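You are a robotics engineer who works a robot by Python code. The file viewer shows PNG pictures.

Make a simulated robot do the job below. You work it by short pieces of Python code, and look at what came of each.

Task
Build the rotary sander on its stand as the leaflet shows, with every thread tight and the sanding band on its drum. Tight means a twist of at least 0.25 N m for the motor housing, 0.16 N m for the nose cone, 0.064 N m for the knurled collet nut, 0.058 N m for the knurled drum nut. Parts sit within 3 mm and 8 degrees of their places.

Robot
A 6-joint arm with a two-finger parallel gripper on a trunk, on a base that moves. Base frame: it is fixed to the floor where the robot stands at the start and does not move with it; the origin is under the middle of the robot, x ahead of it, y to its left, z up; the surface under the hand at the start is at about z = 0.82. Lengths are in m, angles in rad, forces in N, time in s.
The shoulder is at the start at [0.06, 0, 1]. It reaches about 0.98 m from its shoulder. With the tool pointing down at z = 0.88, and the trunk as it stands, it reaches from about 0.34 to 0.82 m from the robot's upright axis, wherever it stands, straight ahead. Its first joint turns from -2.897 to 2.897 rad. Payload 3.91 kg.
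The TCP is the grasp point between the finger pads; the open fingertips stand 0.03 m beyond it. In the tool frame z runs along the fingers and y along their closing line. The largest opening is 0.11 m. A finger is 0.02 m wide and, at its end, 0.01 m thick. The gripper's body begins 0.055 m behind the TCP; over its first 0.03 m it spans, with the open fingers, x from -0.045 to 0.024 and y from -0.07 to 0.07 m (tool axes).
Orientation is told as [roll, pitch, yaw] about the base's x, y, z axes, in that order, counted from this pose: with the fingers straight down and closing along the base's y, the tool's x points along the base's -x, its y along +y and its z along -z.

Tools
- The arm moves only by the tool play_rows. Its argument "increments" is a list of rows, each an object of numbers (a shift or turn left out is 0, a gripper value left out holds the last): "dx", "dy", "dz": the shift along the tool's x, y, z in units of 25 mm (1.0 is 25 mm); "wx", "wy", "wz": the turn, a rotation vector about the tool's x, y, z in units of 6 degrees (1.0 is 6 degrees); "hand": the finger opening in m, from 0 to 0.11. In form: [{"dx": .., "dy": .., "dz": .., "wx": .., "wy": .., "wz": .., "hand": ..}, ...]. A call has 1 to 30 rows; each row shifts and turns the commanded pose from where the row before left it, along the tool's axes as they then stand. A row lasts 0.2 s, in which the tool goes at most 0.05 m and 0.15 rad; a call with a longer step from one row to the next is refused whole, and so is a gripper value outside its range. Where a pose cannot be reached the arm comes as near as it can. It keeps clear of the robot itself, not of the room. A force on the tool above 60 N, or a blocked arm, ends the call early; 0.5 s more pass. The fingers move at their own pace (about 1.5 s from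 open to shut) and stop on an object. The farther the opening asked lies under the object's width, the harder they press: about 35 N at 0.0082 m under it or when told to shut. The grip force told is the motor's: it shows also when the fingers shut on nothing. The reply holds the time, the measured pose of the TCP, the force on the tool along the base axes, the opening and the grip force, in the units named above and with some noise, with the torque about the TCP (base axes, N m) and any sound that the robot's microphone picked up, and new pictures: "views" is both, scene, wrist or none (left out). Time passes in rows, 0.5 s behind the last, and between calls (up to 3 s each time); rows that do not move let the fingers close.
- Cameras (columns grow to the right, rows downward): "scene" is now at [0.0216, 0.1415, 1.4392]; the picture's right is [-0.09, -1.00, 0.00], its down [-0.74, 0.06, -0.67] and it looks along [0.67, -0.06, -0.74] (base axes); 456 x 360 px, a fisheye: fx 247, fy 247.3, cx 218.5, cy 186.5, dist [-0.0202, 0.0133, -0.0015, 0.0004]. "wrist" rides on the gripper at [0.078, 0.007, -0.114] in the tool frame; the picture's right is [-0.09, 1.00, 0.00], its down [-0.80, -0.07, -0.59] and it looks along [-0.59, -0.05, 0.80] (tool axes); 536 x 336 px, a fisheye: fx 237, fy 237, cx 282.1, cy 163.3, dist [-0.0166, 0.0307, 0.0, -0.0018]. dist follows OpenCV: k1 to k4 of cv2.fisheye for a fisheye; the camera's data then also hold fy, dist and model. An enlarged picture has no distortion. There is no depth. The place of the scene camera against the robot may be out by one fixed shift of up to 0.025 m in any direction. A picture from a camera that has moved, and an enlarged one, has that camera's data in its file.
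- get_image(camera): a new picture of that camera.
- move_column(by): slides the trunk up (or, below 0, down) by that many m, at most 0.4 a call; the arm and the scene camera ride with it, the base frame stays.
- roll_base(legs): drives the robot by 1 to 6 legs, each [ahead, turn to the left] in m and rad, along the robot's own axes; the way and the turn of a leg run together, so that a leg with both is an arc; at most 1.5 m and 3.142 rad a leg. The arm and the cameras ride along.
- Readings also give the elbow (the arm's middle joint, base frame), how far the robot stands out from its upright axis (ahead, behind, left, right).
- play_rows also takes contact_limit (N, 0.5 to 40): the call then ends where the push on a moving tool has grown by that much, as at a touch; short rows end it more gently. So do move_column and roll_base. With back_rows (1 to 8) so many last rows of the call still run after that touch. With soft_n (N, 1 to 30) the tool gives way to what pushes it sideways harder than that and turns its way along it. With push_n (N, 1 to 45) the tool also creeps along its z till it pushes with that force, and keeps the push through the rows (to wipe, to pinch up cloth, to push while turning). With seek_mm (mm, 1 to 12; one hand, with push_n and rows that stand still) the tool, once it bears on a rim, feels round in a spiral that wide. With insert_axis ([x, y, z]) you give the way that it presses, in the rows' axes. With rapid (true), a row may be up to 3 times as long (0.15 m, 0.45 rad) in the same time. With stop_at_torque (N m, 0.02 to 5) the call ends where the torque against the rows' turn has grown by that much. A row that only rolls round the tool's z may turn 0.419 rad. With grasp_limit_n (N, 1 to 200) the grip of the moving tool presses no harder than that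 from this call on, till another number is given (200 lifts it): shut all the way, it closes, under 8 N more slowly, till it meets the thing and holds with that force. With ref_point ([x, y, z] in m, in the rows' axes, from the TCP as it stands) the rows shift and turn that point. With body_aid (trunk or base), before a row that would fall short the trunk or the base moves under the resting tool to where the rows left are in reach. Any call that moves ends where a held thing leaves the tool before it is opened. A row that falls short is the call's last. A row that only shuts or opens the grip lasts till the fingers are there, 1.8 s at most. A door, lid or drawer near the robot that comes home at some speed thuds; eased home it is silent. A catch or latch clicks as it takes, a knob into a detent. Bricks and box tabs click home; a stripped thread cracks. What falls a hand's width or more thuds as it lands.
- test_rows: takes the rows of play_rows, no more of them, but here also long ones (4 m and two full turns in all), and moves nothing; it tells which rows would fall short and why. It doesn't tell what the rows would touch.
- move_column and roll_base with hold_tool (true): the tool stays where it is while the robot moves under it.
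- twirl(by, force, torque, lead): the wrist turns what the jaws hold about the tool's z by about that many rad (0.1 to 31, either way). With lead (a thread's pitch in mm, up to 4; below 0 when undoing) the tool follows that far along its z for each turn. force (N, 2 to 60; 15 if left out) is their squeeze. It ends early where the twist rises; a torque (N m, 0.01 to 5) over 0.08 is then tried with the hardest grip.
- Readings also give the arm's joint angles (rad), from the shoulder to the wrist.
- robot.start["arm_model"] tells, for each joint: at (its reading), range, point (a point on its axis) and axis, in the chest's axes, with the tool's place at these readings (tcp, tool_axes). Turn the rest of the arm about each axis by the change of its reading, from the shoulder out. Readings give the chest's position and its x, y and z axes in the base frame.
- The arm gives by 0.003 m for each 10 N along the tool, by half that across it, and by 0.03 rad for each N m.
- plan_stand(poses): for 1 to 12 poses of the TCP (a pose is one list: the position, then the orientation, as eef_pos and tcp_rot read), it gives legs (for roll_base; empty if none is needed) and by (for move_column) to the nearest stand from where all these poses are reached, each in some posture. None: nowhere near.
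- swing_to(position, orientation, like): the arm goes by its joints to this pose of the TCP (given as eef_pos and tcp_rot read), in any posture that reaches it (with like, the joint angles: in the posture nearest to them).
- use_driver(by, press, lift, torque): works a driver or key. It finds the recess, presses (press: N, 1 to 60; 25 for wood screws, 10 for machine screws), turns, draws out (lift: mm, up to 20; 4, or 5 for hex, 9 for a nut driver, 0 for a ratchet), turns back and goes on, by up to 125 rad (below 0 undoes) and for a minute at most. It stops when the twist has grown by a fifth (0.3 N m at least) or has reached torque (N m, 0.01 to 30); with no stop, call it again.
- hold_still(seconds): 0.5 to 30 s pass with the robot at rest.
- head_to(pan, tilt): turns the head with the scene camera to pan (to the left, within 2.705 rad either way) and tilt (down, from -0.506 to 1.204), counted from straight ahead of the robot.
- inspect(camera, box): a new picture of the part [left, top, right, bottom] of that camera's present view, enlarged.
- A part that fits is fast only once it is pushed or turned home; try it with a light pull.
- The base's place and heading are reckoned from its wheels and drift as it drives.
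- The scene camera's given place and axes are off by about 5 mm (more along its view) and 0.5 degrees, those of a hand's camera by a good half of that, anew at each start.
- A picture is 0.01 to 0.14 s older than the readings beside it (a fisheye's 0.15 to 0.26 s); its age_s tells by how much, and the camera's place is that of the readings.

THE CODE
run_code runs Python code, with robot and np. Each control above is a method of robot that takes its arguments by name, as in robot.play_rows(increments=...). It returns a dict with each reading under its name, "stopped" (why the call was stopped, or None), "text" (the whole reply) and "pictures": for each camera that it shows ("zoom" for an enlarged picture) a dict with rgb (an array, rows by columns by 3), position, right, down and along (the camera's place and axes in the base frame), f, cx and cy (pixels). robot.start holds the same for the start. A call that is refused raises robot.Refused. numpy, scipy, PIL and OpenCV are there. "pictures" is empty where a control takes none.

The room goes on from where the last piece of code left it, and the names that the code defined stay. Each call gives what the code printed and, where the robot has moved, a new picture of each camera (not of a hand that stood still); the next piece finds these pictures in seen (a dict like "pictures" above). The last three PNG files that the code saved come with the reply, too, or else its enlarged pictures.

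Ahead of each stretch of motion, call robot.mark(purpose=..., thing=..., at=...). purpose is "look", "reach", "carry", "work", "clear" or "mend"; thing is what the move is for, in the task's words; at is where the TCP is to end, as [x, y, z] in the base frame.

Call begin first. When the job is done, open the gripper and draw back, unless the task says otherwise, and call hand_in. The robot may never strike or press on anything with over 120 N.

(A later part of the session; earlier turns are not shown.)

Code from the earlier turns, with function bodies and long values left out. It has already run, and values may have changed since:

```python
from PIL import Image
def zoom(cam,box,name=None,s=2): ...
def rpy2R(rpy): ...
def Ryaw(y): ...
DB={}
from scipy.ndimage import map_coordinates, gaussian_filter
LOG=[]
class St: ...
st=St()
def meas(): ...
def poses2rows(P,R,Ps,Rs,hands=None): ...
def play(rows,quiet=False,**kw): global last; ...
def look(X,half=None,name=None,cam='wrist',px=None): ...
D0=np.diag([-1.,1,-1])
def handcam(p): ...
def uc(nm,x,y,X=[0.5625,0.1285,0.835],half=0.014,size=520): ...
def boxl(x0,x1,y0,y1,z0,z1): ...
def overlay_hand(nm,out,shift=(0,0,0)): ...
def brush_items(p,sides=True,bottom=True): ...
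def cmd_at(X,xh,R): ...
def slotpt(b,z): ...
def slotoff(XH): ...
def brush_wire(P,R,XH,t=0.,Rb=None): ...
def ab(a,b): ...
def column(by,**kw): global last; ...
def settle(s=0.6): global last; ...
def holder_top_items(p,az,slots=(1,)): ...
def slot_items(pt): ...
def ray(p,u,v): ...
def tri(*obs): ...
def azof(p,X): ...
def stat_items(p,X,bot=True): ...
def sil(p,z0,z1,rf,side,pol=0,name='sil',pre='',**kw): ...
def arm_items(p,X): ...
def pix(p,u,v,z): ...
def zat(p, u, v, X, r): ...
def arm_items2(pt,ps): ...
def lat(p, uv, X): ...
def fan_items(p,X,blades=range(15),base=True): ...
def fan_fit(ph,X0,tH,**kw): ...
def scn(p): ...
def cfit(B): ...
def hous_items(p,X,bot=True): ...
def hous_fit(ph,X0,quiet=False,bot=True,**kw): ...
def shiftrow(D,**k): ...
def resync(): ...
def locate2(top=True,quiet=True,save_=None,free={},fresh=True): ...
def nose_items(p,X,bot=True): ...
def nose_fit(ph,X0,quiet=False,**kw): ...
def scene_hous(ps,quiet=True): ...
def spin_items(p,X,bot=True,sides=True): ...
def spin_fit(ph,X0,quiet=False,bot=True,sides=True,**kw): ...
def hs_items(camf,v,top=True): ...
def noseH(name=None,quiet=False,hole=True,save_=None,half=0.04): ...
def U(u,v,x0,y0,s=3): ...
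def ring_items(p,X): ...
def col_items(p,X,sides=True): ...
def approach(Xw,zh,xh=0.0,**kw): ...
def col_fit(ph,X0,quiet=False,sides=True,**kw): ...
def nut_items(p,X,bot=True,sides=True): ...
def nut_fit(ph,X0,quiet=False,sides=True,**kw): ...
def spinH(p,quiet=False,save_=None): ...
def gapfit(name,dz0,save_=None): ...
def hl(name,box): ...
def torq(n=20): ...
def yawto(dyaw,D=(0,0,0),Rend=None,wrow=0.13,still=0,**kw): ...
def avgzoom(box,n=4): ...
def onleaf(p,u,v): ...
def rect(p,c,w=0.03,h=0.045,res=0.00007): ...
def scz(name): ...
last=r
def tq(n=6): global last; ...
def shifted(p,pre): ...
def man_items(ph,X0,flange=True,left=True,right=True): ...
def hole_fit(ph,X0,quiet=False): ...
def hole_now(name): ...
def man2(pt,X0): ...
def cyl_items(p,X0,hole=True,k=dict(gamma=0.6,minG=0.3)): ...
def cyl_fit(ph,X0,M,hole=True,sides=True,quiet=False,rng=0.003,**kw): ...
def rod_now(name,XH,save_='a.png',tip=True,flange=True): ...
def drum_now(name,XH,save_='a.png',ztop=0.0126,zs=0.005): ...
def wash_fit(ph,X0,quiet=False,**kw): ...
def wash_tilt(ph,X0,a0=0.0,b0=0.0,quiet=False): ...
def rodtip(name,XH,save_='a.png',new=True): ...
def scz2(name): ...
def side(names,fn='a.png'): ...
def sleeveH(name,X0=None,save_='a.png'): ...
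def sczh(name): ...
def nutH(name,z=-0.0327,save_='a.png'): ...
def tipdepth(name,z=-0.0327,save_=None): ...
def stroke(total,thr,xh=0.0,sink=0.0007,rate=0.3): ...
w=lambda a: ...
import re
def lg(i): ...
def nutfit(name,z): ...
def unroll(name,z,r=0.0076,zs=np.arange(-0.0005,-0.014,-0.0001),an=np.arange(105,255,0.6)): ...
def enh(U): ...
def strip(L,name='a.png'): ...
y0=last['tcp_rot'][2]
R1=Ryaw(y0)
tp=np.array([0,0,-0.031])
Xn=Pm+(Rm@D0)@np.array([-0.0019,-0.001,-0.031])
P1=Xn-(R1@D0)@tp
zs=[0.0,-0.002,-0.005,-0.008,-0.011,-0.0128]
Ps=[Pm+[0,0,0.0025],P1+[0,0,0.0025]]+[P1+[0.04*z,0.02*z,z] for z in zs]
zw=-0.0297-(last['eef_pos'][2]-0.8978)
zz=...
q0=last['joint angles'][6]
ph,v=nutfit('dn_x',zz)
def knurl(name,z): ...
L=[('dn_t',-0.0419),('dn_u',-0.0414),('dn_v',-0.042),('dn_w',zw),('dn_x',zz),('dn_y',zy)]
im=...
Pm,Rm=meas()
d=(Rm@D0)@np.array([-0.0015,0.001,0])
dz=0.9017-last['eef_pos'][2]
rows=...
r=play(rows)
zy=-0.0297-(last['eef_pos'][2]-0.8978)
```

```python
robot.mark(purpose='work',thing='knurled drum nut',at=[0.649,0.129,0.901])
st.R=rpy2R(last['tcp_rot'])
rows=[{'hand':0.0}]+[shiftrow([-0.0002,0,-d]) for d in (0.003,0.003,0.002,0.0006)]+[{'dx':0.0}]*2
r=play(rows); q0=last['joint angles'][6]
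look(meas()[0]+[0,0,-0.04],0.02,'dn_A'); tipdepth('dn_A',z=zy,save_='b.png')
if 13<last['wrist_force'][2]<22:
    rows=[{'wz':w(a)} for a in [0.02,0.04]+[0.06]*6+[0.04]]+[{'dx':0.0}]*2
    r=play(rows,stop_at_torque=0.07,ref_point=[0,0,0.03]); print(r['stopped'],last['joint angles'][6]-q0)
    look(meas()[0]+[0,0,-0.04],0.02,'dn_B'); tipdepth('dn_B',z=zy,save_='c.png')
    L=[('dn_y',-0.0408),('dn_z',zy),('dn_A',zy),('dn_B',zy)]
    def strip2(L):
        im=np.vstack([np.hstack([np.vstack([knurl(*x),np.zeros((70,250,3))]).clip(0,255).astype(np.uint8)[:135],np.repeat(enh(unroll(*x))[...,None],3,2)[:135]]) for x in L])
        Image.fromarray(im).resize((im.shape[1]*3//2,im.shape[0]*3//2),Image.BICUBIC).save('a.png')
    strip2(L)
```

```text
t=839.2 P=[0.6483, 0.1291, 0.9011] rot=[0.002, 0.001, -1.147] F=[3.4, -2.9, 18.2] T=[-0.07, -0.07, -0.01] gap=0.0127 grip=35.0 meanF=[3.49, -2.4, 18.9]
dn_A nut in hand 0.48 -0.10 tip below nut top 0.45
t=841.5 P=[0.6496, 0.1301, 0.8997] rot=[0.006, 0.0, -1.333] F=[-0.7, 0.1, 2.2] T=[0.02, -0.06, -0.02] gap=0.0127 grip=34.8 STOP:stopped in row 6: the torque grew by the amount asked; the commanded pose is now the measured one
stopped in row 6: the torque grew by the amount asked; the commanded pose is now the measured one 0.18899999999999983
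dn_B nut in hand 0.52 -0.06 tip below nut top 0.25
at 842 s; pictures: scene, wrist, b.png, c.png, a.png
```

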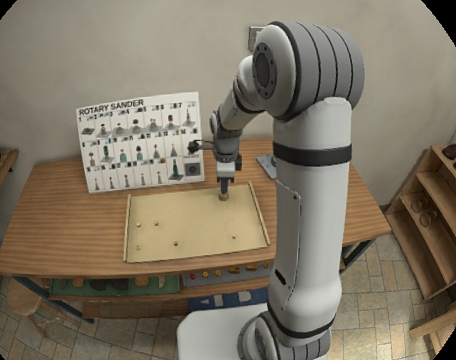

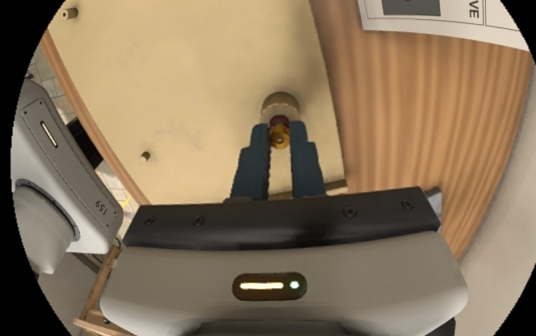

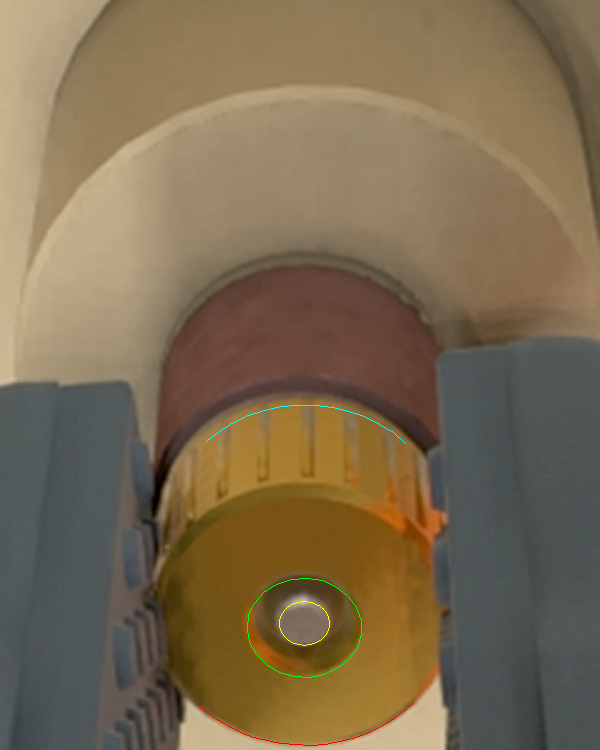

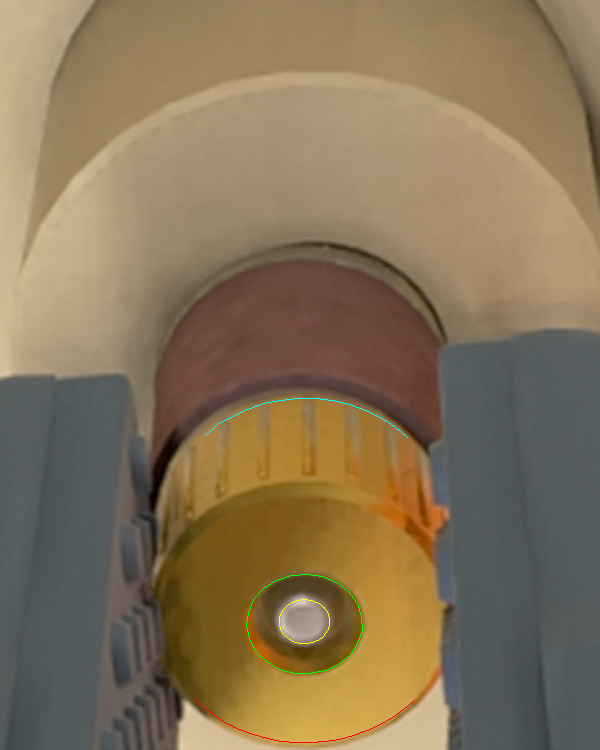

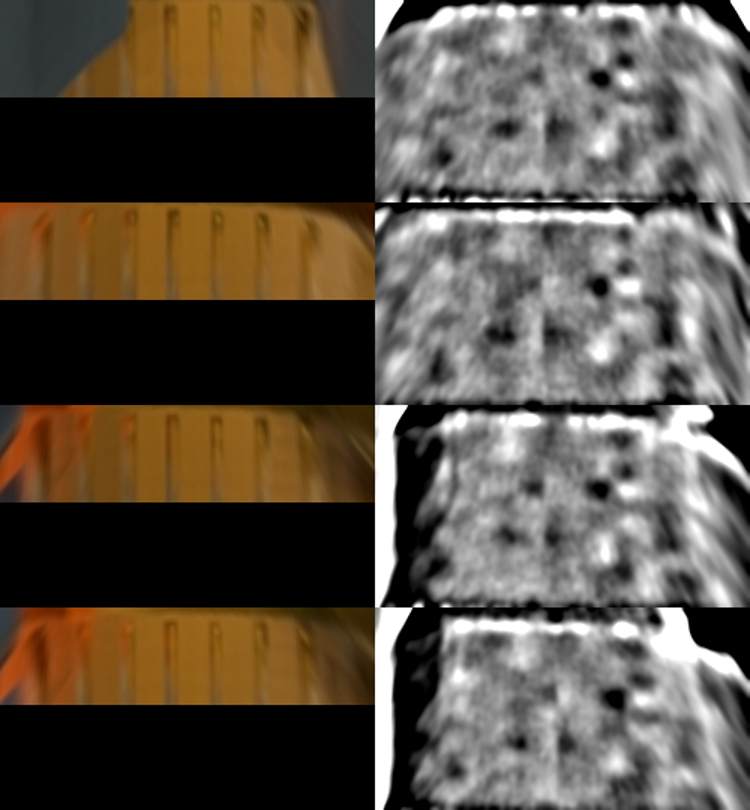

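```python
for i,t in enumerate(LOG):
    ls=t.split('\n'); ex=[l for l in ls if not re.match(r'(time|eef_pos|tcp_rot|wrist_force|mean force|ft_torque|finger_gap|grip_force|joint angles|elbow|joints allow|trunk travel|robot x|stands out|chest|head pan)',l) and l.strip()]
    if ex: print(i,ls[0],re.search(r'eef_pos: (.*)',t)[1],[e[:260] for e in ex])
```

```text
3 time: 18.7 [0.6041, 0.1826, 0.8583] ["stopped in row 7: the force on the tool changed by as much as was asked; the commanded pose now lies on the row's line, as far along as the tool got"]
12 time: 37.6 [0.8578, -0.0365, 0.881] ["stopped in row 7: the force on the tool changed by as much as was asked; the commanded pose now lies on the row's line, as far along as the tool got"]
20 time: 55.6 [0.8542, -0.0357, 0.9022] ["stopped in row 9: the force on the tool changed by as much as was asked; the commanded pose now lies on the row's line, as far along as the tool got"]
35 time: 90.7 [0.8529, -0.0359, 0.9039] ["stopped in row 7: the force on the tool changed by as much as was asked; the commanded pose now lies on the row's line, as far along as the tool got"]
78 time: 181.8 [0.8569, -0.0388, 0.9942] ["stopped in row 10: the force on the tool changed by as much as was asked; the commanded pose now lies on the row's line, as far along as the tool got"]
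91 time: 221.8 [0.857, -0.036, 0.9697] ["stopped in row 8: the force on the tool changed by as much as was asked; the commanded pose now lies on the row's line, as far along as the tool got"]
93 time: 272.2 [0.8571, -0.0364, 0.9652] ['fingers rolled: 9.669', 'strokes: 5', 'stopped: the twist at the wrist rose to the torque asked for']
106 time: 309.3 [0.8558, -0.0361, 1.0062] ["stopped in row 6: the force on the tool changed by as much as was asked; the commanded pose now lies on the row's line, as far along as the tool got"]
108 time: 358.6 [0.8566, -0.0369, 1.0012] ['fingers rolled: 8.57', 'strokes: 5', 'stopped: the twist at the wrist rose to the torque asked for']
113 time: 372.5 [0.8535, -0.0339, 1.0391] ['heard: snap', "stopped in row 11: the force on the tool changed by as much as was asked; the commanded pose now lies on the row's line, as far along as the tool got"]
129 time: 409.6 [0.8555, -0.0379, 1.0552] ["stopped in row 11: the force on the tool changed by as much as was asked; the commanded pose now lies on the row's line, as far along as the tool got"]
131 time: 465.6 [0.8555, -0.0371, 1.0523] ['fingers rolled: 13.998', 'strokes: 6']
135 time: 530.6 [0.8546, -0.0354, 1.0466] ['fingers rolled: 13.998', 'strokes: 6']
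139 time: 583.7 [0.8565, -0.0376, 1.0455] ['fingers rolled: 10.996', 'strokes: 5']
142 time: 591.0 [0.8575, -0.0366, 1.0374] ['stopped in row 12: the torque grew by the amount asked; the commanded pose is now the measured one']
146 time: 600.6 [0.8574, -0.0364, 1.0376] ['stopped in row 3: the torque grew by the amount asked; the commanded pose is now the measured one']
152 time: 615.7 [0.8582, -0.0363, 1.0424] ['stopped in row 3: the torque grew by the amount asked; the commanded pose is now the measured one']
160 time: 640.0 [0.8555, -0.038, 1.076] ['heard: snap', "stopped in row 21: the force on the tool changed by as much as was asked; the commanded pose now lies on the row's line, as far along as the tool got"]
167 time: 658.8 [0.8573, -0.0366, 1.0764] ["stopped in row 16: the force on the tool changed by as much as was asked; the commanded pose now lies on the row's line, as far along as the tool got"]
174 time: 677.6 [0.8548, -0.037, 1.0763] ["stopped in row 16: the force on the tool changed by as much as was asked; the commanded pose now lies on the row's line, as far along as the tool got"]
177 time: 684.7 [0.5343, 0.1647, 0.859] ["stopped in row 7: the force on the tool changed by as much as was asked; the commanded pose now lies on the row's line, as far along as the tool got"]
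191 time: 718.5 [0.8563, -0.0377, 1.0992] ["stopped in row 8: the force on the tool changed by as much as was asked; the commanded pose now lies on the row's line, as far along as the tool got"]
192 time: 721.6 [0.8543, -0.0374, 1.0946] ["stopped in row 13: the force on the tool changed by as much as was asked; the commanded pose now lies on the row's line, as far along as the tool got"]
193 time: 724.6 [0.8547, -0.0374, 1.091] ['heard: pop']
197 time: 735.3 [0.8417, -0.0284, 1.1345] ['out of reach, approached as far as the arm can: row 8 (row 8: joint 6 at its end (1 is at the shoulder); short by 0.008 m and 0.052 rad)']
200 time: 743.8 [0.6503, 0.1284, 0.904] ["stopped in row 11: the force on the tool changed by as much as was asked; the commanded pose now lies on the row's line, as far along as the tool got"]
218 time: 796.6 [0.6506, 0.1298, 0.8976] ['stopped in row 2: the torque grew by the amount asked; the commanded pose is now the measured one']
220 time: 799.0 [0.6526, 0.129, 0.8978] ['stopped in row 2: the torque grew by the amount asked; the commanded pose is now the measured one']
226 time: 813.6 [0.6499, 0.1292, 0.898] ['stopped in row 6: the torque grew by the amount asked; the commanded pose is now the measured one']
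230 time: 825.5 [0.6506, 0.1294, 0.9101] ['stopped in row 3: the torque grew by the amount asked; the commanded pose is now the measured one']
237 time: 841.5 [0.6496, 0.1301, 0.8997] ['stopped in row 6: the torque grew by the amount asked; the commanded pose is now the measured one']
at 842 s; pictures: none, as the robot has not moved
```

```python
Pm,Rm=meas(); y0=last['tcp_rot'][2]; R1=Ryaw(y0); sv=sleeveH('dn_B2',save_=None)
d=(Rm@D0)@np.array([sv[0]-0.0003,sv[1],0]); d[2]=0; print(d)
P1=Pm+d*0.8+[0,0,0.0006]
Ps=[P1]+[P1+[0.04*z,0.02*z,z] for z in (-0.003,-0.006,-0.008,-0.0087)]
rows=poses2rows(Pm,Rm,np.array(Ps),[R1]*5,[None]*5)+[{'dx':0.0}]*2
r=play(rows); st.P=Ps[-1]; st.R=R1; q0=last['joint angles'][6]
look(meas()[0]+[0,0,-0.04],0.02,'dn_C'); tipdepth('dn_C',z=zy,save_='b.png')
if 14<last['wrist_force'][2]<22:
    rows=[{'wz':w(a)} for a in [0.02,0.04]+[0.06]*11+[0.04]]+[{'dx':0.0}]*2
    r=play(rows,stop_at_torque=0.12,ref_point=[0,0,0.03]); print(r['stopped'],last['joint angles'][6]-q0)
    look(meas()[0]+[0,0,-0.04],0.02,'dn_D'); tipdepth('dn_D',z=zy,save_='c.png')
    strip2([('dn_B',zy),('dn_C',zy),('dn_D',zy)])
```

```text
x=-1.93(0.01)  y=0.56(0.02)
   bot 24/24 m-0.07 s0.19; top 24/24 m0.08 s0.19
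[0.     0.0023 0.    ]
t=843.0 P=[0.6506, 0.1309, 0.8996] rot=[0.0, 0.002, -1.332] F=[-0.8, -1.1, 19.3] T=[-0.03, 0.01, 0.02] gap=0.0127 grip=35.1 meanF=[-1.25, -1.26, 20.15]
dn_C nut in hand 1.20 -0.17 tip below nut top 0.50
t=847.1 P=[0.6506, 0.1313, 0.8994] rot=[-0.005, 0.0, -2.09] F=[-1.3, 1.6, 17.3] T=[0.07, 0.05, 0.02] gap=0.0127 grip=35.4 meanF=[-0.69, 0.29, 17.54]
None 0.7540000000000002
dn_D nut in hand 1.15 -0.20 tip below nut top 0.35
at 847 s; pictures: scene, wrist, b.png, c.png, a.png
```

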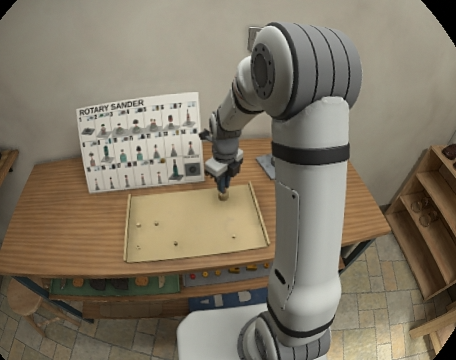

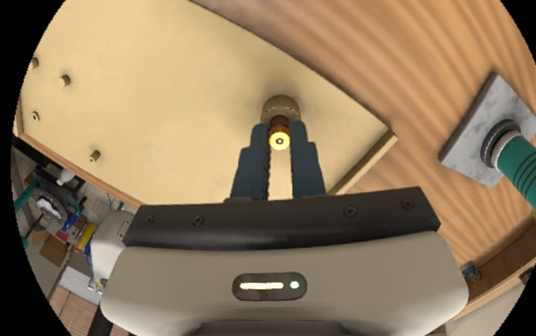

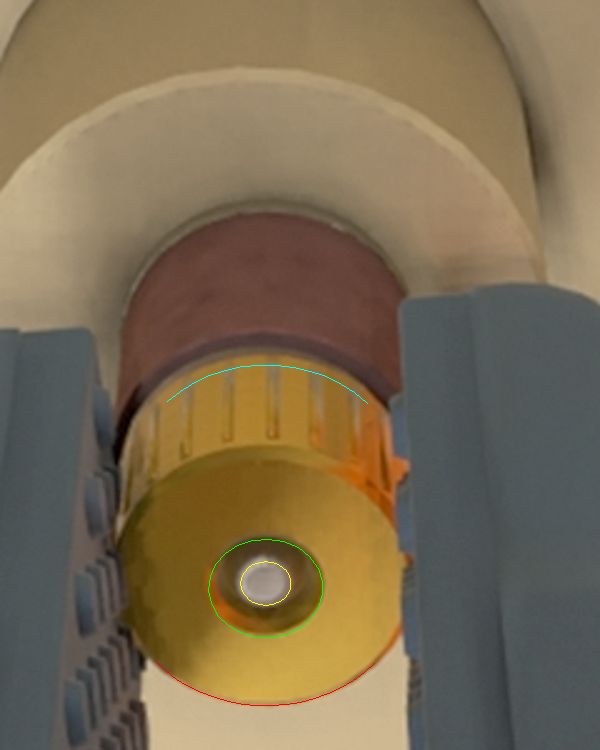

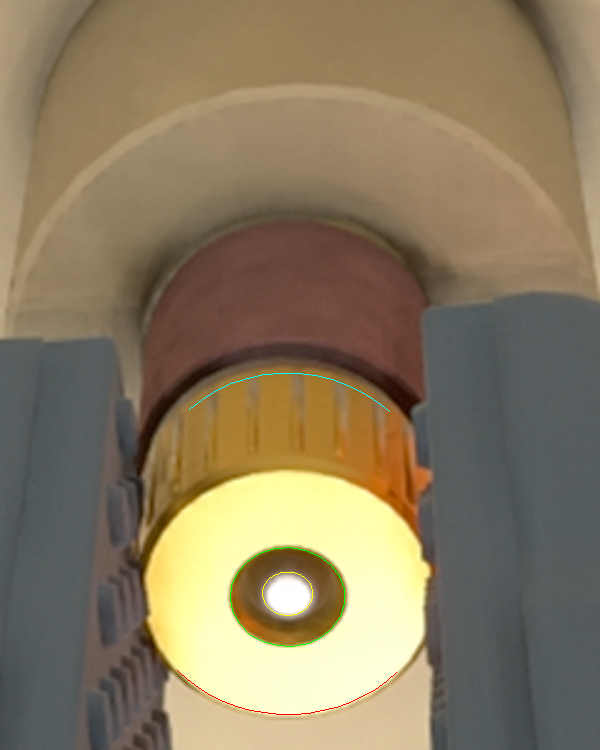

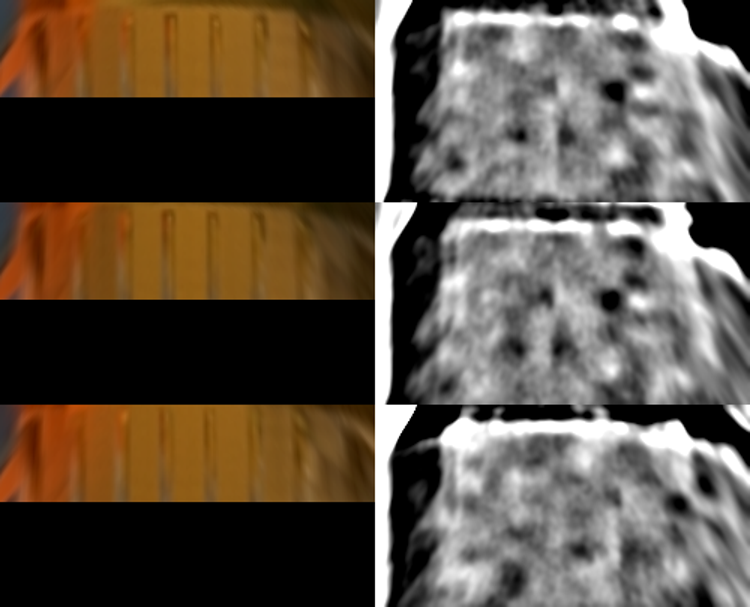

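```python
print([k for k in DB.keys()][:-160])
rr=robot.get_image(camera='scene')['pictures']['scene']
p1=zoom('scene',[76,88,152,148]); p2=zoom('scene',[136,88,212,148]); p3=zoom('scene',[76,136,152,196]); p4=zoom('scene',[136,136,212,196])
im=np.vstack([np.hstack([p1['rgb'],p2['rgb']]),np.hstack([p3['rgb'],p4['rgb']])]); print(im.shape)
Image.fromarray(im).resize((int(im.shape[1]*1.7),int(im.shape[0]*1.7)),Image.BICUBIC).save('a.png')
```

```text
['w1a', 'w1b', 's1a', 's1b', 's1c', 's1d', 'L1', 'L2', 'L3', 'fing2_-1', 'fing2_1', 'w2ring', 'w2washer', 'w2holder', 'w2colletnut', 'w2band', 'w2brush1', 'w2fan', 'w2drum', 'w2nose', 'w2brush2', 'w2arm', 's2f', 'w3ring', 'w3washer', 'w3colletnut', 'w3band', 'w3fan', 'w3drum', 'w3nose', 'w3holder', 'w4ring', 'w4washer', 'w4colletnut', 'w4fan', 'w4drum', 'w4nose', 's4', 'w5ring', 'w5washer', 'w5colletnut', 'w5fan', 'w5drum', 'w5nose', 'h_ring', 'w6st', 'w6pl', 's6', 'h_ring2', 'w7st', 'w7pl', 's7', 'w8pl', 'w9pl', 'w10pl', 'tmp', 'w11pl', 'w_ringseat', 's8', 'w12pl', 'w_pins', 'w_board', 'w20bearing1', 'w20drumnut', 'w20collet', 'w20mandrel', 'w20spindle', 'w20brush2', 's20', 'h_board', 'w13pl', 'w14pl', 'w15pl', 'w16pl', 'L4', 'h_b1', 's21', 'h_b', 'w17pl', 's22', 'w18pl', 'w19pl', 'w20pl', 'h_h1', 'w30brush1', 'w30spindle', 'w30washer', 'w30colletnut', 'h_h2', 'h_h3', 'h_h4', 'w21pl', 's30', 'w22pl', 'w23pl', 's31', 'w24pl', 'w25pl', 'w26pl', 'w27pl', 'w28pl', 'w29pl', 'w30pl', 'w_holder', 'L5', 'h_br1', 'w40arm', 'h_br2', 'w31pl', 's40', 'w32pl', 'w33pl', 'w34pl', 'w35pl', 'w36pl', 'w37pl', 'w38pl', 'w39pl', 'w40pl', 'w41pl', 'w42pl', 'w43pl', 'w_br3', 's41', 'w41stator', 'w41arm', 'b2chk', 'b2hold', 'w44pl', 'b2hov', 'w45pl', 'b2hov2', 'w46pl', 'b2in', 'b2rel', 'st2', 'sthov', 'arm2', 'sthold', 'w47pl', 'sthov2', 'w48pl',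 'sthov3', 'w49pl', 'sthov4', 'w50pl', 'strel', 'armhov', 'armhold', 'w51pl', 'armhov2', 's_arm', 's_arm2', 'w52pl', 'armin', 'w53pl', 'armin2', 'w54pl', 'armrel', 's_arm3', 'fanhov', 'f_nose', 'f_bear', 'f_mand', 'f_spin', 'f_wash', 'f_cnut', 'f_hous', 'fanlow', 'fanhold', 'w55pl', 'fanhov2', 's_fan', 'w56pl', 'fanon', 's_fan2', 'w57pl', 'fanrel', 's_fan3', 's_hous', 'houshov', 'h_dnut', 'h_collet', 'h_mand', 'h_spin', 'h_drum', 'houslow', 'houshold', 'w58pl', 'houshov2', 's_h1', 'w59pl', 'houslow2', 's_h2', 'w60pl', 'houslow3', 's_h3', 'w61pl', 'houst1', 's_h4', 'w62pl', 's_h5', 'houst2', 'w63pl', 'be2hov', 's_h6', 'w64pl', 'be2hov2', 's_b2', 'w65pl', 'w65plh', 'w66pl', 'w66plh', 's_b3', 'w67pl', 'w67plh', 'w68pl', 'w68plh', 'be2rel', 'nosehov', 'n_drum', 'n_band', 'noselow', 'nosehold', 'w69pl', 'w69plh', 'nosehov2', 's_n1', 'w70pl', 'w71pl', 'w71plh', 'w72pl', 'w72plh', 'nosehov3', 's_n2', 'w73pl', 'w73plh', 'nosehov4', 's_n3', 'w74pl', 'w74plh', 'noset1', 's_n4', 'w75pl', 'w75plh', 's_n5', 'noset2', 's_spin', 'spinhov', 'sp_mand', 'spinlow', 'spinhold', 'w76pl', 'w76plh', 'spinhov2', 's_p1', 'w77pl', 'tmpn', 'w78pl', 's_p2', 'w79pl', 'spinrel', 'colhov', 'c_dnut', 'collow', 'colhold', 'w80pl', 'colhov2', 's_c1', 'w81pl', 'colhov3', 's_c2', 'w82pl', 'colin', 's_c3', 'w83pl', 'colrel', 's_c4', 's_cn', 'nuthov', 'k_band', 'nutlow', 'nuthold', 'w84pl', 'nuthov2', 's_k1', 'w85pl', 'nuthov3', 's_k2', 'w86pl', 'nuthov4', 's_k3', 'w87pl', 'nutt1', 's_k4', 's_k5', 'nutt2', 'w88pl', 'spz', 'nutt3', 'nutt4', 'nutt5']
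(912, 912, 3)
at 847 s; pictures: a.png
```

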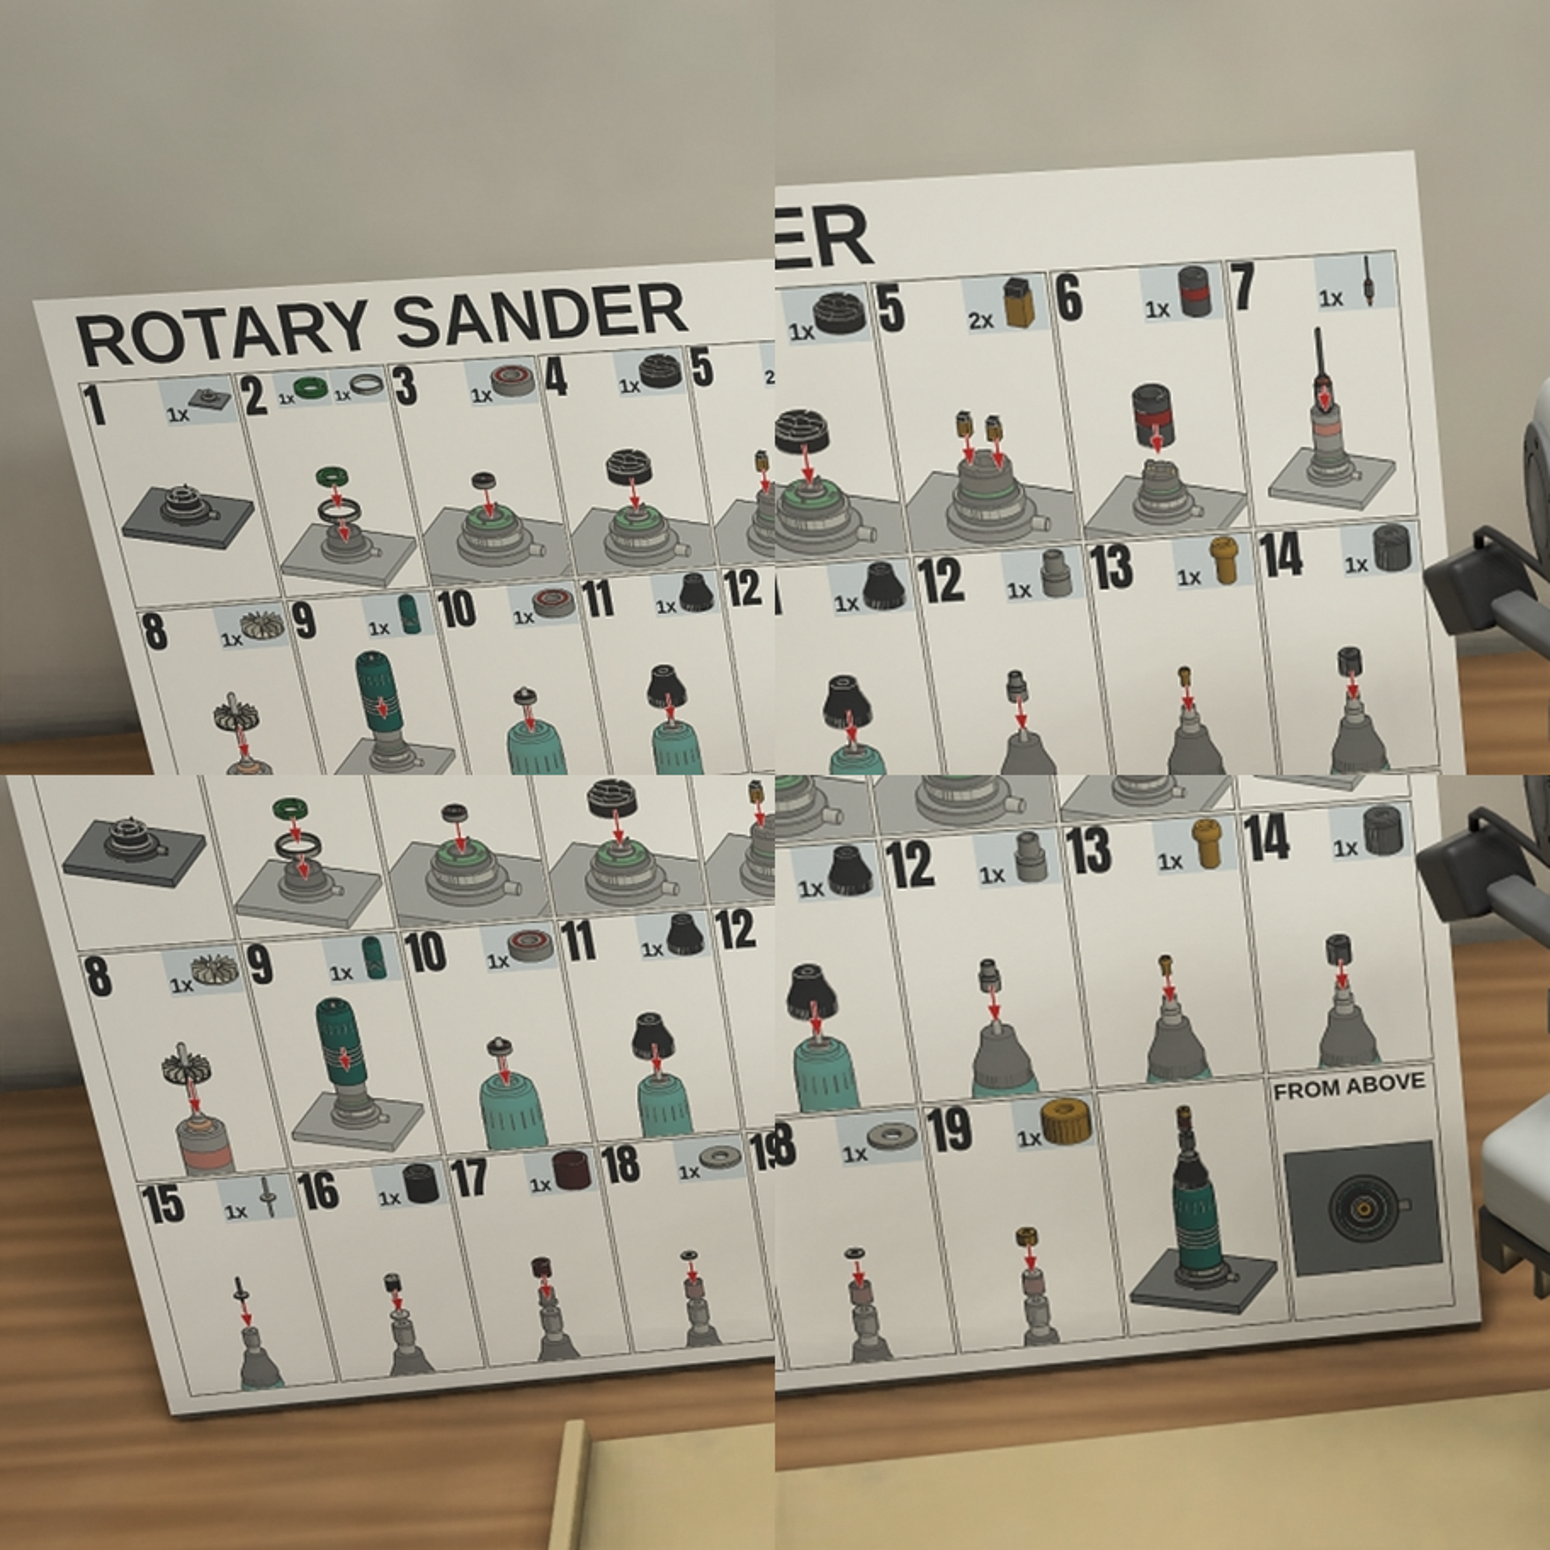

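```python
for i in range(196,len(LOG)): lg(i)
def pose_of(p):
    # hand pose from the camera data of a wrist picture
    ph=handcam(p); A=np.stack([p['right'],p['down'],p['along']],1); B=np.stack([ph['right'],ph['down'],ph['along']],1); R=A@B.T
    return p['position']-R@ph['position'], np.arctan2(R[1,0],R[0,0])
for k in ['dn3','dn4','dn5','dn6','dn7','dn8','dn9','dn_a','dn_b','dn_d','dn_f','dn_j','dn_l','dn_n','dn_q','dn_r','dn_t','dn_u','dn_v','dn_x','dn_y','dn_z','dn_B','dn_D']:
    P,y=pose_of(DB[k]); print(k,np.round(P,4),round(y,3))
```

```text
196 733.2 [0.8539, -0.036, 1.0905] [0.003, 0.005, -2.773] F [-0.5, 0.1, -1.2] T [-0.02, 0.04, -0.01] 0.0135 12.9 []
197 735.3 [0.8417, -0.0284, 1.1345] [0.003, 0.005, -2.923] F [0.1, -0.2, -0.5] T [0.02, 0.03, -0.01] 0.0135 12.4 []
198 738.8 [0.646, 0.1323, 0.944] [0.004, 0.002, -2.38] F [0.1, 0.3, 0.3] T [0.0, 0.02, 0.0] 0.0135 12.3 []
199 741.1 [0.6516, 0.1284, 0.9155] [0.004, 0.002, -2.38] F [0.6, -0.1, 0.8] T [0.01, -0.02, 0.02] 0.0135 12.8 []
200 743.8 [0.6503, 0.1284, 0.904] [0.004, 0.002, -2.38] F [-1.2, -1.1, 1.3] T [-0.01, -0.01, 0.01] 0.0135 12.5 ['stopped in row 11: the force on the tool changed by as much ']
201 744.8 [0.6504, 0.1285, 0.9037] [0.004, 0.002, -2.38] F [-0.4, -0.3, -0.3] T [0.01, -0.03, 0.0] 0.0236 0.0 []
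202 749.2 [0.6502, 0.1308, 0.9054] [-0.003, 0.0, 3.119] F [-0.4, 0.3, -0.9] T [0.01, -0.03, -0.03] 0.0236 0.1 []
203 752.1 [0.6518, 0.129, 0.9032] [-0.003, 0.001, 3.119] F [-0.6, -0.3, 12.8] T [-0.06, 0.06, 0.03] 0.0128 35.2 []
204 756.6 [0.6524, 0.1307, 0.9039] [0.005, 0.0, -2.332] F [0.6, -1.2, 11.6] T [-0.02, -0.07, 0.03] 0.0128 34.9 []
205 757.7 [0.6521, 0.1306, 0.903] [0.002, -0.003, -2.334] F [-0.9, 0.2, -0.3] T [-0.02, 0.02, 0.06] 0.0238 0.0 []
206 762.0 [0.6508, 0.1294, 0.9029] [-0.003, -0.002, 3.121] F [0.6, 0.1, -0.2] T [-0.01, -0.03, 0.0] 0.0238 0.2 []
207 764.6 [0.6505, 0.129, 0.9017] [-0.005, 0.002, 3.121] F [-1.0, -0.1, 18.9] T [-0.02, 0.06, 0.01] 0.0129 34.6 []
208 770.3 [0.6516, 0.1287, 0.8997] [-0.001, 0.007, -2.328] F [-0.9, -1.2, 16.5] T [0.02, 0.03, -0.03] 0.0128 35.4 []
209 771.4 [0.651, 0.1294, 0.9031] [-0.004, 0.005, -2.335] F [0.6, 0.4, 0.0] T [0.02, 0.0, 0.04] 0.0239 0.0 []
210 775.1 [0.6508, 0.1281, 0.9008] [0.001, -0.002, 2.168] F [0.5, 0.7, 0.5] T [-0.03, -0.03, 0.0] 0.0239 0.0 []
211 777.8 [0.6519, 0.1302, 0.9007] [0.0, -0.003, 2.166] F [-3.3, -1.3, 20.6] T [-0.01, 0.1, 0.0] 0.0131 34.9 []
212 783.8 [0.6511, 0.1299, 0.9002] [0.006, -0.006, -0.354] F [-0.3, 2.0, 16.4] T [0.06, -0.04, 0.0] 0.013 34.5 []
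213 787.8 [0.6526, 0.13, 0.9007] [0.002, 0.0, -2.304] F [-0.8, 0.7, 17.6] T [-0.01, 0.03, 0.02] 0.013 34.8 []
214 789.1 [0.6517, 0.1296, 0.9014] [0.0, -0.002, -2.304] F [-0.1, 0.3, 1.0] T [0.01, 0.03, 0.03] 0.0238 0.0 []
215 792.8 [0.6533, 0.1279, 0.9024] [-0.002, -0.004, 1.992] F [0.1, -1.1, 0.2] T [0.04, 0.02, -0.01] 0.0238 0.0 []
216 794.5 [0.6506, 0.1277, 0.8989] [-0.002, -0.004, 1.992] F [0.1, -0.3, 0.2] T [-0.01, -0.03, 0.01] 0.0128 34.8 []
217 795.8 [0.6492, 0.1288, 0.8988] [-0.004, -0.003, 1.991] F [-2.2, -0.8, 27.2] T [-0.03, 0.14, 0.01] 0.0128 35.1 []
218 796.6 [0.6506, 0.1298, 0.8976] [-0.01, 0.004, 1.967] F [-0.6, 0.2, 2.8] T [0.01, -0.01, -0.03] 0.0128 34.8 ['stopped in row 2: the torque grew by the amount asked; the c']
219 798.1 [0.6504, 0.1298, 0.8976] [-0.016, 0.004, 1.967] F [-0.3, -1.9, 24.8] T [-0.01, 0.04, -0.03] 0.0128 35.1 []
220 799.0 [0.6526, 0.129, 0.8978] [-0.021, 0.003, 1.963] F [1.1, 0.0, 4.6] T [0.01, -0.05, -0.01] 0.0128 35.1 ['stopped in row 2: the torque grew by the amount asked; the c']
221 800.6 [0.6503, 0.1289, 0.8978] [-0.005, 0.0, 1.964] F [-0.4, -0.6, 27.3] T [-0.11, -0.02, 0.04] 0.0128 35.6 []
222 804.3 [0.6489, 0.1284, 0.9012] [0.003, 0.003, 1.04] F [0.7, -0.1, -0.9] T [-0.03, 0.02, 0.02] 0.0128 35.2 []
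223 806.8 [0.6516, 0.1271, 0.9002] [0.005, 0.003, 1.04] F [0.3, -0.1, 0.2] T [0.01, -0.03, 0.0] 0.0127 35.8 []
224 808.1 [0.6507, 0.1279, 0.8995] [-0.001, -0.004, 1.04] F [2.6, -1.0, 18.4] T [-0.03, -0.12, -0.01] 0.0127 34.8 []
225 809.0 [0.6497, 0.128, 0.8982] [-0.001, 0.0, 1.042] F [1.8, -3.8, 23.6] T [-0.02, -0.04, -0.01] 0.0133 35.1 []
226 813.6 [0.6499, 0.1292, 0.898] [-0.002, 0.002, 0.821] F [-0.9, -0.3, 0.9] T [0.01, 0.04, -0.01] 0.0129 35.2 ['stopped in row 6: the torque grew by the amount asked; the c']
227 816.0 [0.6501, 0.1289, 0.912] [0.0, 0.003, 0.821] F [0.6, 0.7, 0.8] T [0.01, -0.01, 0.02] 0.0079 0.1 []
228 818.0 [0.6502, 0.1291, 0.91] [-0.007, -0.009, 0.819] F [0.8, -1.3, 32.9] T [-0.1, -0.02, 0.02] 0.0079 0.0 []
229 824.3 [0.6502, 0.1298, 0.9095] [0.003, -0.012, 0.011] F [2.1, -0.7, 31.8] T [-0.08, -0.01, 0.01] 0.0079 0.0 []
230 825.5 [0.6506, 0.1294, 0.9101] [0.003, -0.013, -0.107] F [0.4, -1.3, 3.6] T [0.01, 0.02, 0.0] 0.0079 0.6 ['stopped in row 3: the torque grew by the amount asked; the c']
231 827.6 [0.6501, 0.1286, 0.9094] [-0.001, -0.009, -0.104] F [0.4, -2.6, 31.4] T [-0.14, 0.04, 0.0] 0.0084 1.7 []
232 832.1 [0.6507, 0.1284, 0.9089] [0.001, -0.005, -0.707] F [2.1, -3.3, 31.9] T [-0.11, -0.03, 0.01] 0.0078 0.0 []
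233 834.8 [0.6498, 0.1281, 0.9089] [0.003, 0.003, -1.148] F [0.0, 0.4, 13.6] T [0.0, -0.03, 0.0] 0.0065 0.1 []
234 835.9 [0.6483, 0.1268, 0.9115] [-0.006, 0.005, -1.147] F [-0.4, -0.1, -0.1] T [-0.01, 0.01, 0.01] 0.0216 0.1 []
235 837.2 [0.6487, 0.1288, 0.9015] [-0.006, 0.005, -1.147] F [-1.0, -0.5, 0.3] T [0.0, 0.02, -0.01] 0.0216 0.0 []
236 839.2 [0.6483, 0.1291, 0.9011] [0.002, 0.001, -1.147] F [3.4, -2.9, 18.2] T [-0.07, -0.07, -0.01] 0.0127 35.0 []
237 841.5 [0.6496, 0.1301, 0.8997] [0.006, 0.0, -1.333] F [-0.7, 0.1, 2.2] T [0.02, -0.06, -0.02] 0.0127 34.8 ['stopped in row 6: the torque grew by the amount asked; the c']
238 843.0 [0.6506, 0.1309, 0.8996] [0.0, 0.002, -1.332] F [-0.8, -1.1, 19.3] T [-0.03, 0.01, 0.02] 0.0127 35.1 []
239 847.1 [0.6506, 0.1313, 0.8994] [-0.005, 0.0, -2.09] F [-1.3, 1.6, 17.3] T [0.07, 0.05, 0.02] 0.0127 35.4 []
dn3 [0.6488 0.1307 0.9052] 3.118
dn4 [0.6501 0.1313 0.9038] 3.119
dn5 [0.6503 0.1289 0.902 ] -2.332
dn6 [0.6477 0.131  0.9018] 3.12
dn7 [0.6488 0.1281 0.902 ] -2.328
dn8 [0.6526 0.1327 0.9016] 2.166
dn9 [0.6539 0.1267 0.8999] -0.356
dn_a [0.6539 0.1267 0.8999] -0.356
dn_b [0.6501 0.128  0.9011] -2.306
dn_d [0.6543 0.1319 0.9001] 1.992
dn_f [0.6512 0.1325 0.9   ] 1.99
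dn_j [0.6531 0.1322 0.8979] 1.961
dn_l [0.6552 0.1297 0.901 ] 1.04
dn_n [0.6544 0.1298 0.9003] 1.042
dn_q [0.6546 0.1293 0.8975] 0.82
dn_r [0.6543 0.1296 0.9117] 0.82
dn_t [0.6558 0.1302 0.909 ] 0.819
dn_u [0.6556 0.1256 0.9093] 0.009
dn_v [0.6559 0.1267 0.9089] -0.105
dn_x [0.6518 0.1243 0.9087] -0.709
dn_y [0.6502 0.1237 0.9078] -1.148
dn_z [0.6517 0.1262 0.9018] -1.15
dn_B [0.6505 0.126  0.8993] -1.333
dn_D [0.6493 0.1292 0.8982] -2.093
at 847 s; pictures: none, as the robot has not moved
```

```python
names=['dn4','dn5','dn6','dn7','dn8','dn_a','dn_b','dn_d','dn_f','dn_j','dn_l','dn_n','dn_q','dn_r','dn_t','dn_u','dn_v','dn_w','dn_x','dn_y','dn_z','dn_A','dn_B','dn_C','dn_D']
AN=np.arange(135,226,1.0); TX={}; YW={}
for k in names:
    P,y=pose_of(DB[k]); YW[k]=y
    extra={'dn4':0.003,'dn5':0.002,'dn6':0.002,'dn7':0.001,'dn8':0.001}.get(k,0.0003)
    z=-0.0297-(P[2]-0.8978)+extra
    U=unroll(k,z,r=0.0075,zs=np.arange(-0.0005,-0.0165,-0.0002)-extra+0.002,an=AN)
    red=(U[...,0]/U[...,1]); g=U.mean(2)
    m=(red>np.median(red[25:55])-0.12)
    from scipy.ndimage import binary_erosion
    m=binary_erosion(m,np.ones((7,3)),border_value=1); m[:14]=0
    gs=gaussian_filter(g*m,(5,10))/np.maximum(gaussian_filter(m*1.0,(5,10)),1e-3)
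    t=gaussian_filter(np.where(m,g/gs-1,0),(0.8,1)); TX[k]=(np.clip(t,-0.05,0.05)*m,m)
im=[np.clip(TX[k][0]*2500+128,0,255) for k in names]
im=np.vstack([np.hstack(im[i*5:i*5+5]) for i in range(5)]).astype(np.uint8); Image.fromarray(im).resize((im.shape[1]*3,im.shape[0]*3),Image.BICUBIC).save('a.png')
```

```text
code310:13: RuntimeWarning: divide by zero encountered in divide
  t=gaussian_filter(np.where(m,g/gs-1,0),(0.8,1)); TX[k]=(np.clip(t,-0.05,0.05)*m,m)
at 847 s; pictures: a.png
```

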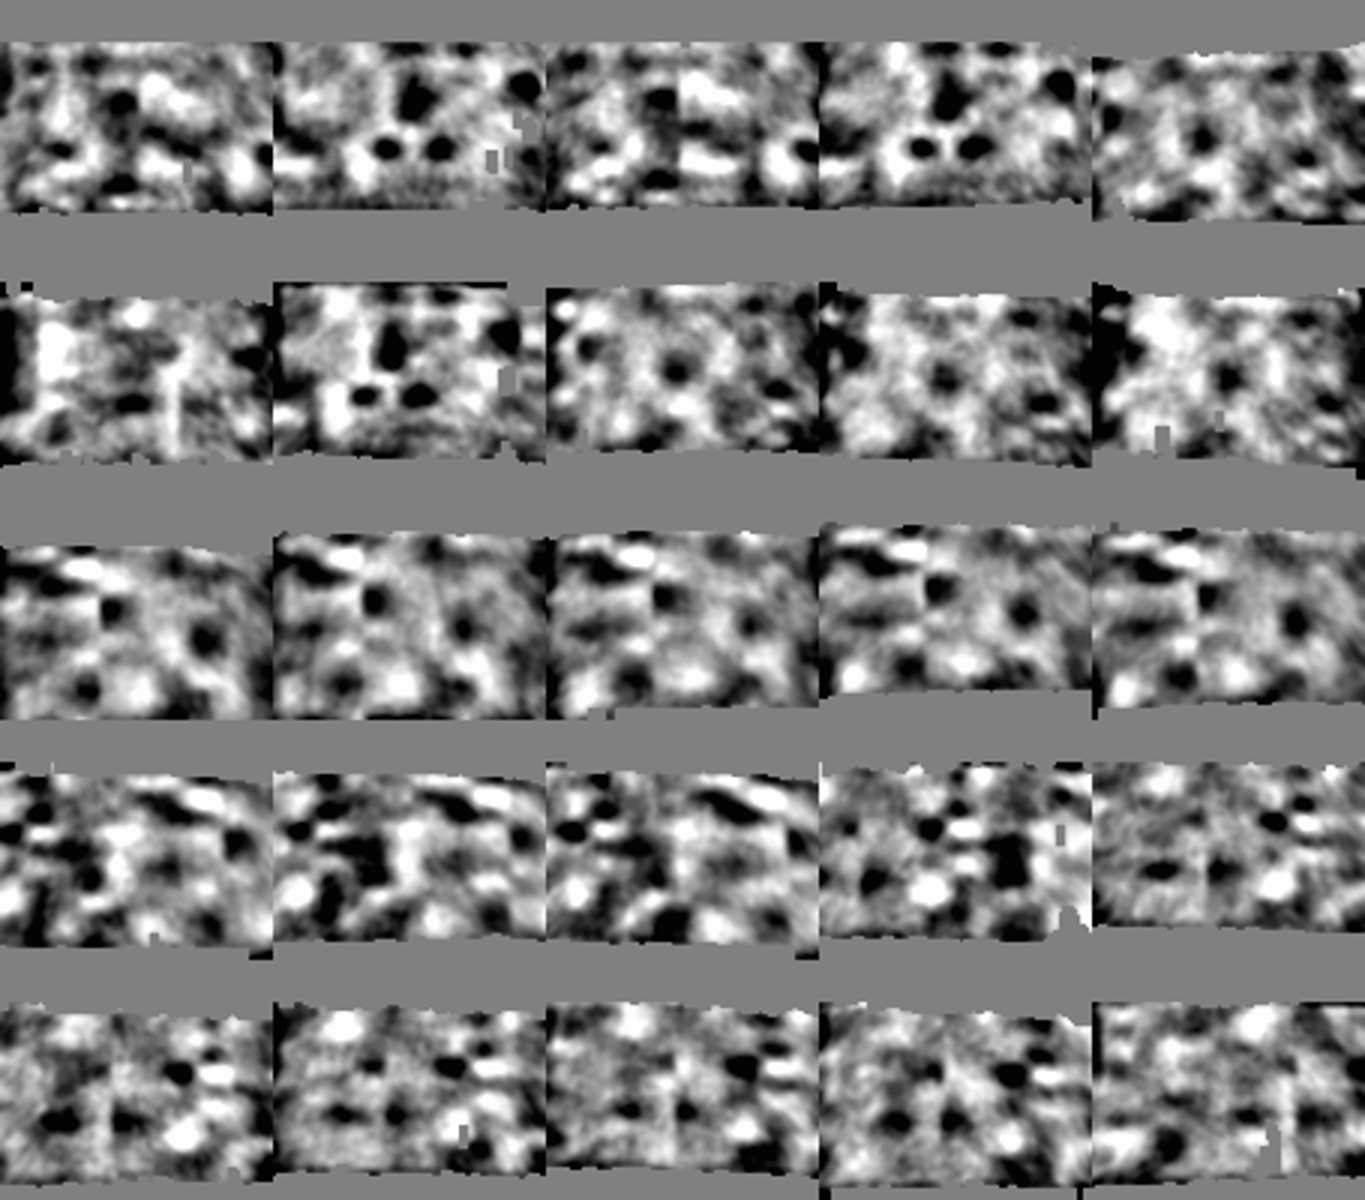

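```python
st.R=rpy2R(last['tcp_rot']); print(last['joint angles'][6])
r=play([shiftrow([0,0,0.002]),shiftrow([0,0,0.0012])]+[{'dx':0.0}]*2); q0=last['joint angles'][6]
look(meas()[0]+[0,0,-0.04],0.02,'dn_E')
tot=min(0.28,2.85-q0)
rows=[{'wz':w(a*tot/0.28)} for a in [0.02,0.04,0.06,0.06,0.06,0.04]]+[{'dx':0.0}]*2
r=play(rows,stop_at_torque=0.06,ref_point=[0,0,0.03]); print(r['stopped'],last['joint angles'][6]-q0)
look(meas()[0]+[0,0,-0.04],0.02,'dn_F'); tipdepth('dn_F',z=zy,save_='c.png')
strip2([('dn_D',-0.0314),('dn_E',-0.0314),('dn_F',-0.0314)])
```

```text
2.555
t=848.0 P=[0.6496, 0.1315, 0.8997] rot=[-0.005, -0.006, -2.092] F=[-3.4, -0.9, 10.9] T=[-0.02, 0.11, 0.01] gap=0.0127 grip=34.9 meanF=[-2.92, -1.43, 10.99]
t=850.9 P=[0.6512, 0.1317, 0.9007] rot=[-0.003, -0.001, -2.369] F=[2.2, -1.5, 10.3] T=[-0.01, -0.03, -0.02] gap=0.0127 grip=35.0 meanF=[2.04, -0.4, 9.63]
None 0.278
dn_F nut in hand 1.10 -0.21 tip below nut top 0.35
at 851 s; pictures: scene, wrist, c.png, a.png
```

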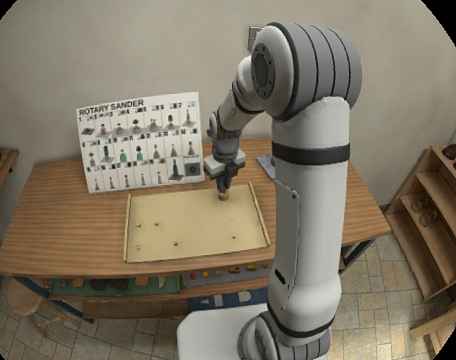

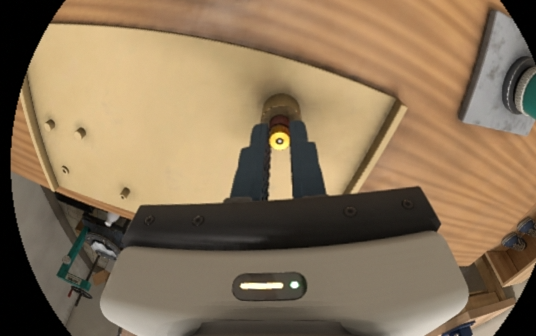

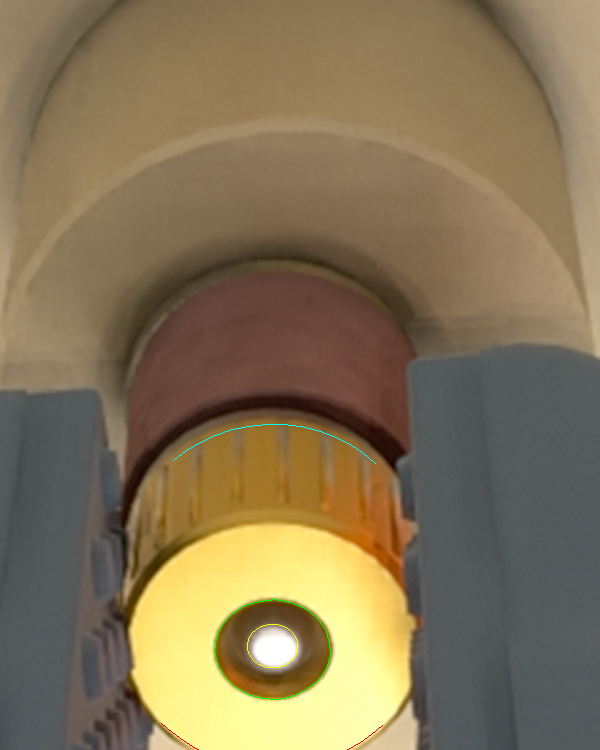

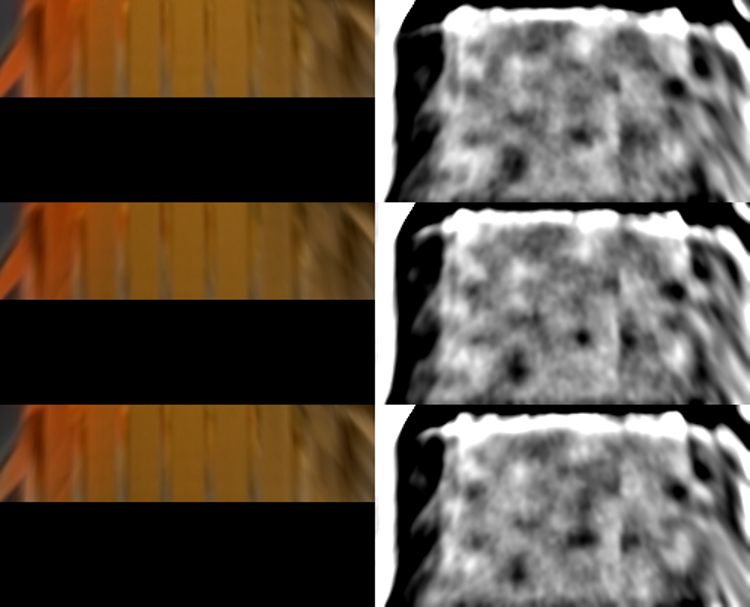

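```python
robot.mark(purpose='reach',thing='knurled drum nut',at=[0.650,0.129,0.913])
st.R=rpy2R(last['tcp_rot'])
r=play([shiftrow([0,0,0.003]),shiftrow([0,0,0.002]),{'hand':0.02},shiftrow([0,0,0.006]),shiftrow([0,0,0.007])])
resync(); st.R=rpy2R(last['tcp_rot'])
D=np.array([0.6502,0.1287,0.9145])-np.array(last['eef_pos']); print(D)
r=yawto(3.85,D=D,still=0)
r=play([{'hand':0.008}]+[{'dx':0.0}]*2)
look(meas()[0]+[0,0,-0.045],0.02,'dn_G'); zg=-0.0297-(last['eef_pos'][2]-0.8978); print(zg); tipdepth('dn_G',z=zg,save_='c.png'); print(sleeveH('dn_G2'))
```

```text
t=852.5 P=[0.6494, 0.1307, 0.914] rot=[-0.004, -0.003, -2.37] F=[0.0, 1.2, -0.4] T=[0.0, 0.02, 0.0] gap=0.0202 grip=0.1
[ 0.0008 -0.002   0.0005]
t=855.7 P=[0.6505, 0.1284, 0.9136] rot=[-0.001, 0.001, 1.48] F=[-0.3, 0.1, 0.2] T=[-0.02, 0.03, -0.01] gap=0.0202 grip=0.1
t=856.8 P=[0.6505, 0.1285, 0.9135] rot=[-0.001, 0.001, 1.48] F=[0.2, 0.4, 0.3] T=[-0.02, 0.03, 0.0] gap=0.0078 grip=0.1 meanF=[-0.03, 0.0, -0.12]
-0.04539999999999994
dn_G nut in hand 2.44 0.81 tip below nut top 0.05
x=-0.03(0.01)  y=0.76(0.02)
   bot 24/24 m-0.09 s0.18; top 24/24 m0.05 s0.19
[-0.      0.0008 -0.059 ]
at 857 s; pictures: scene, wrist, c.png, a.png
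```

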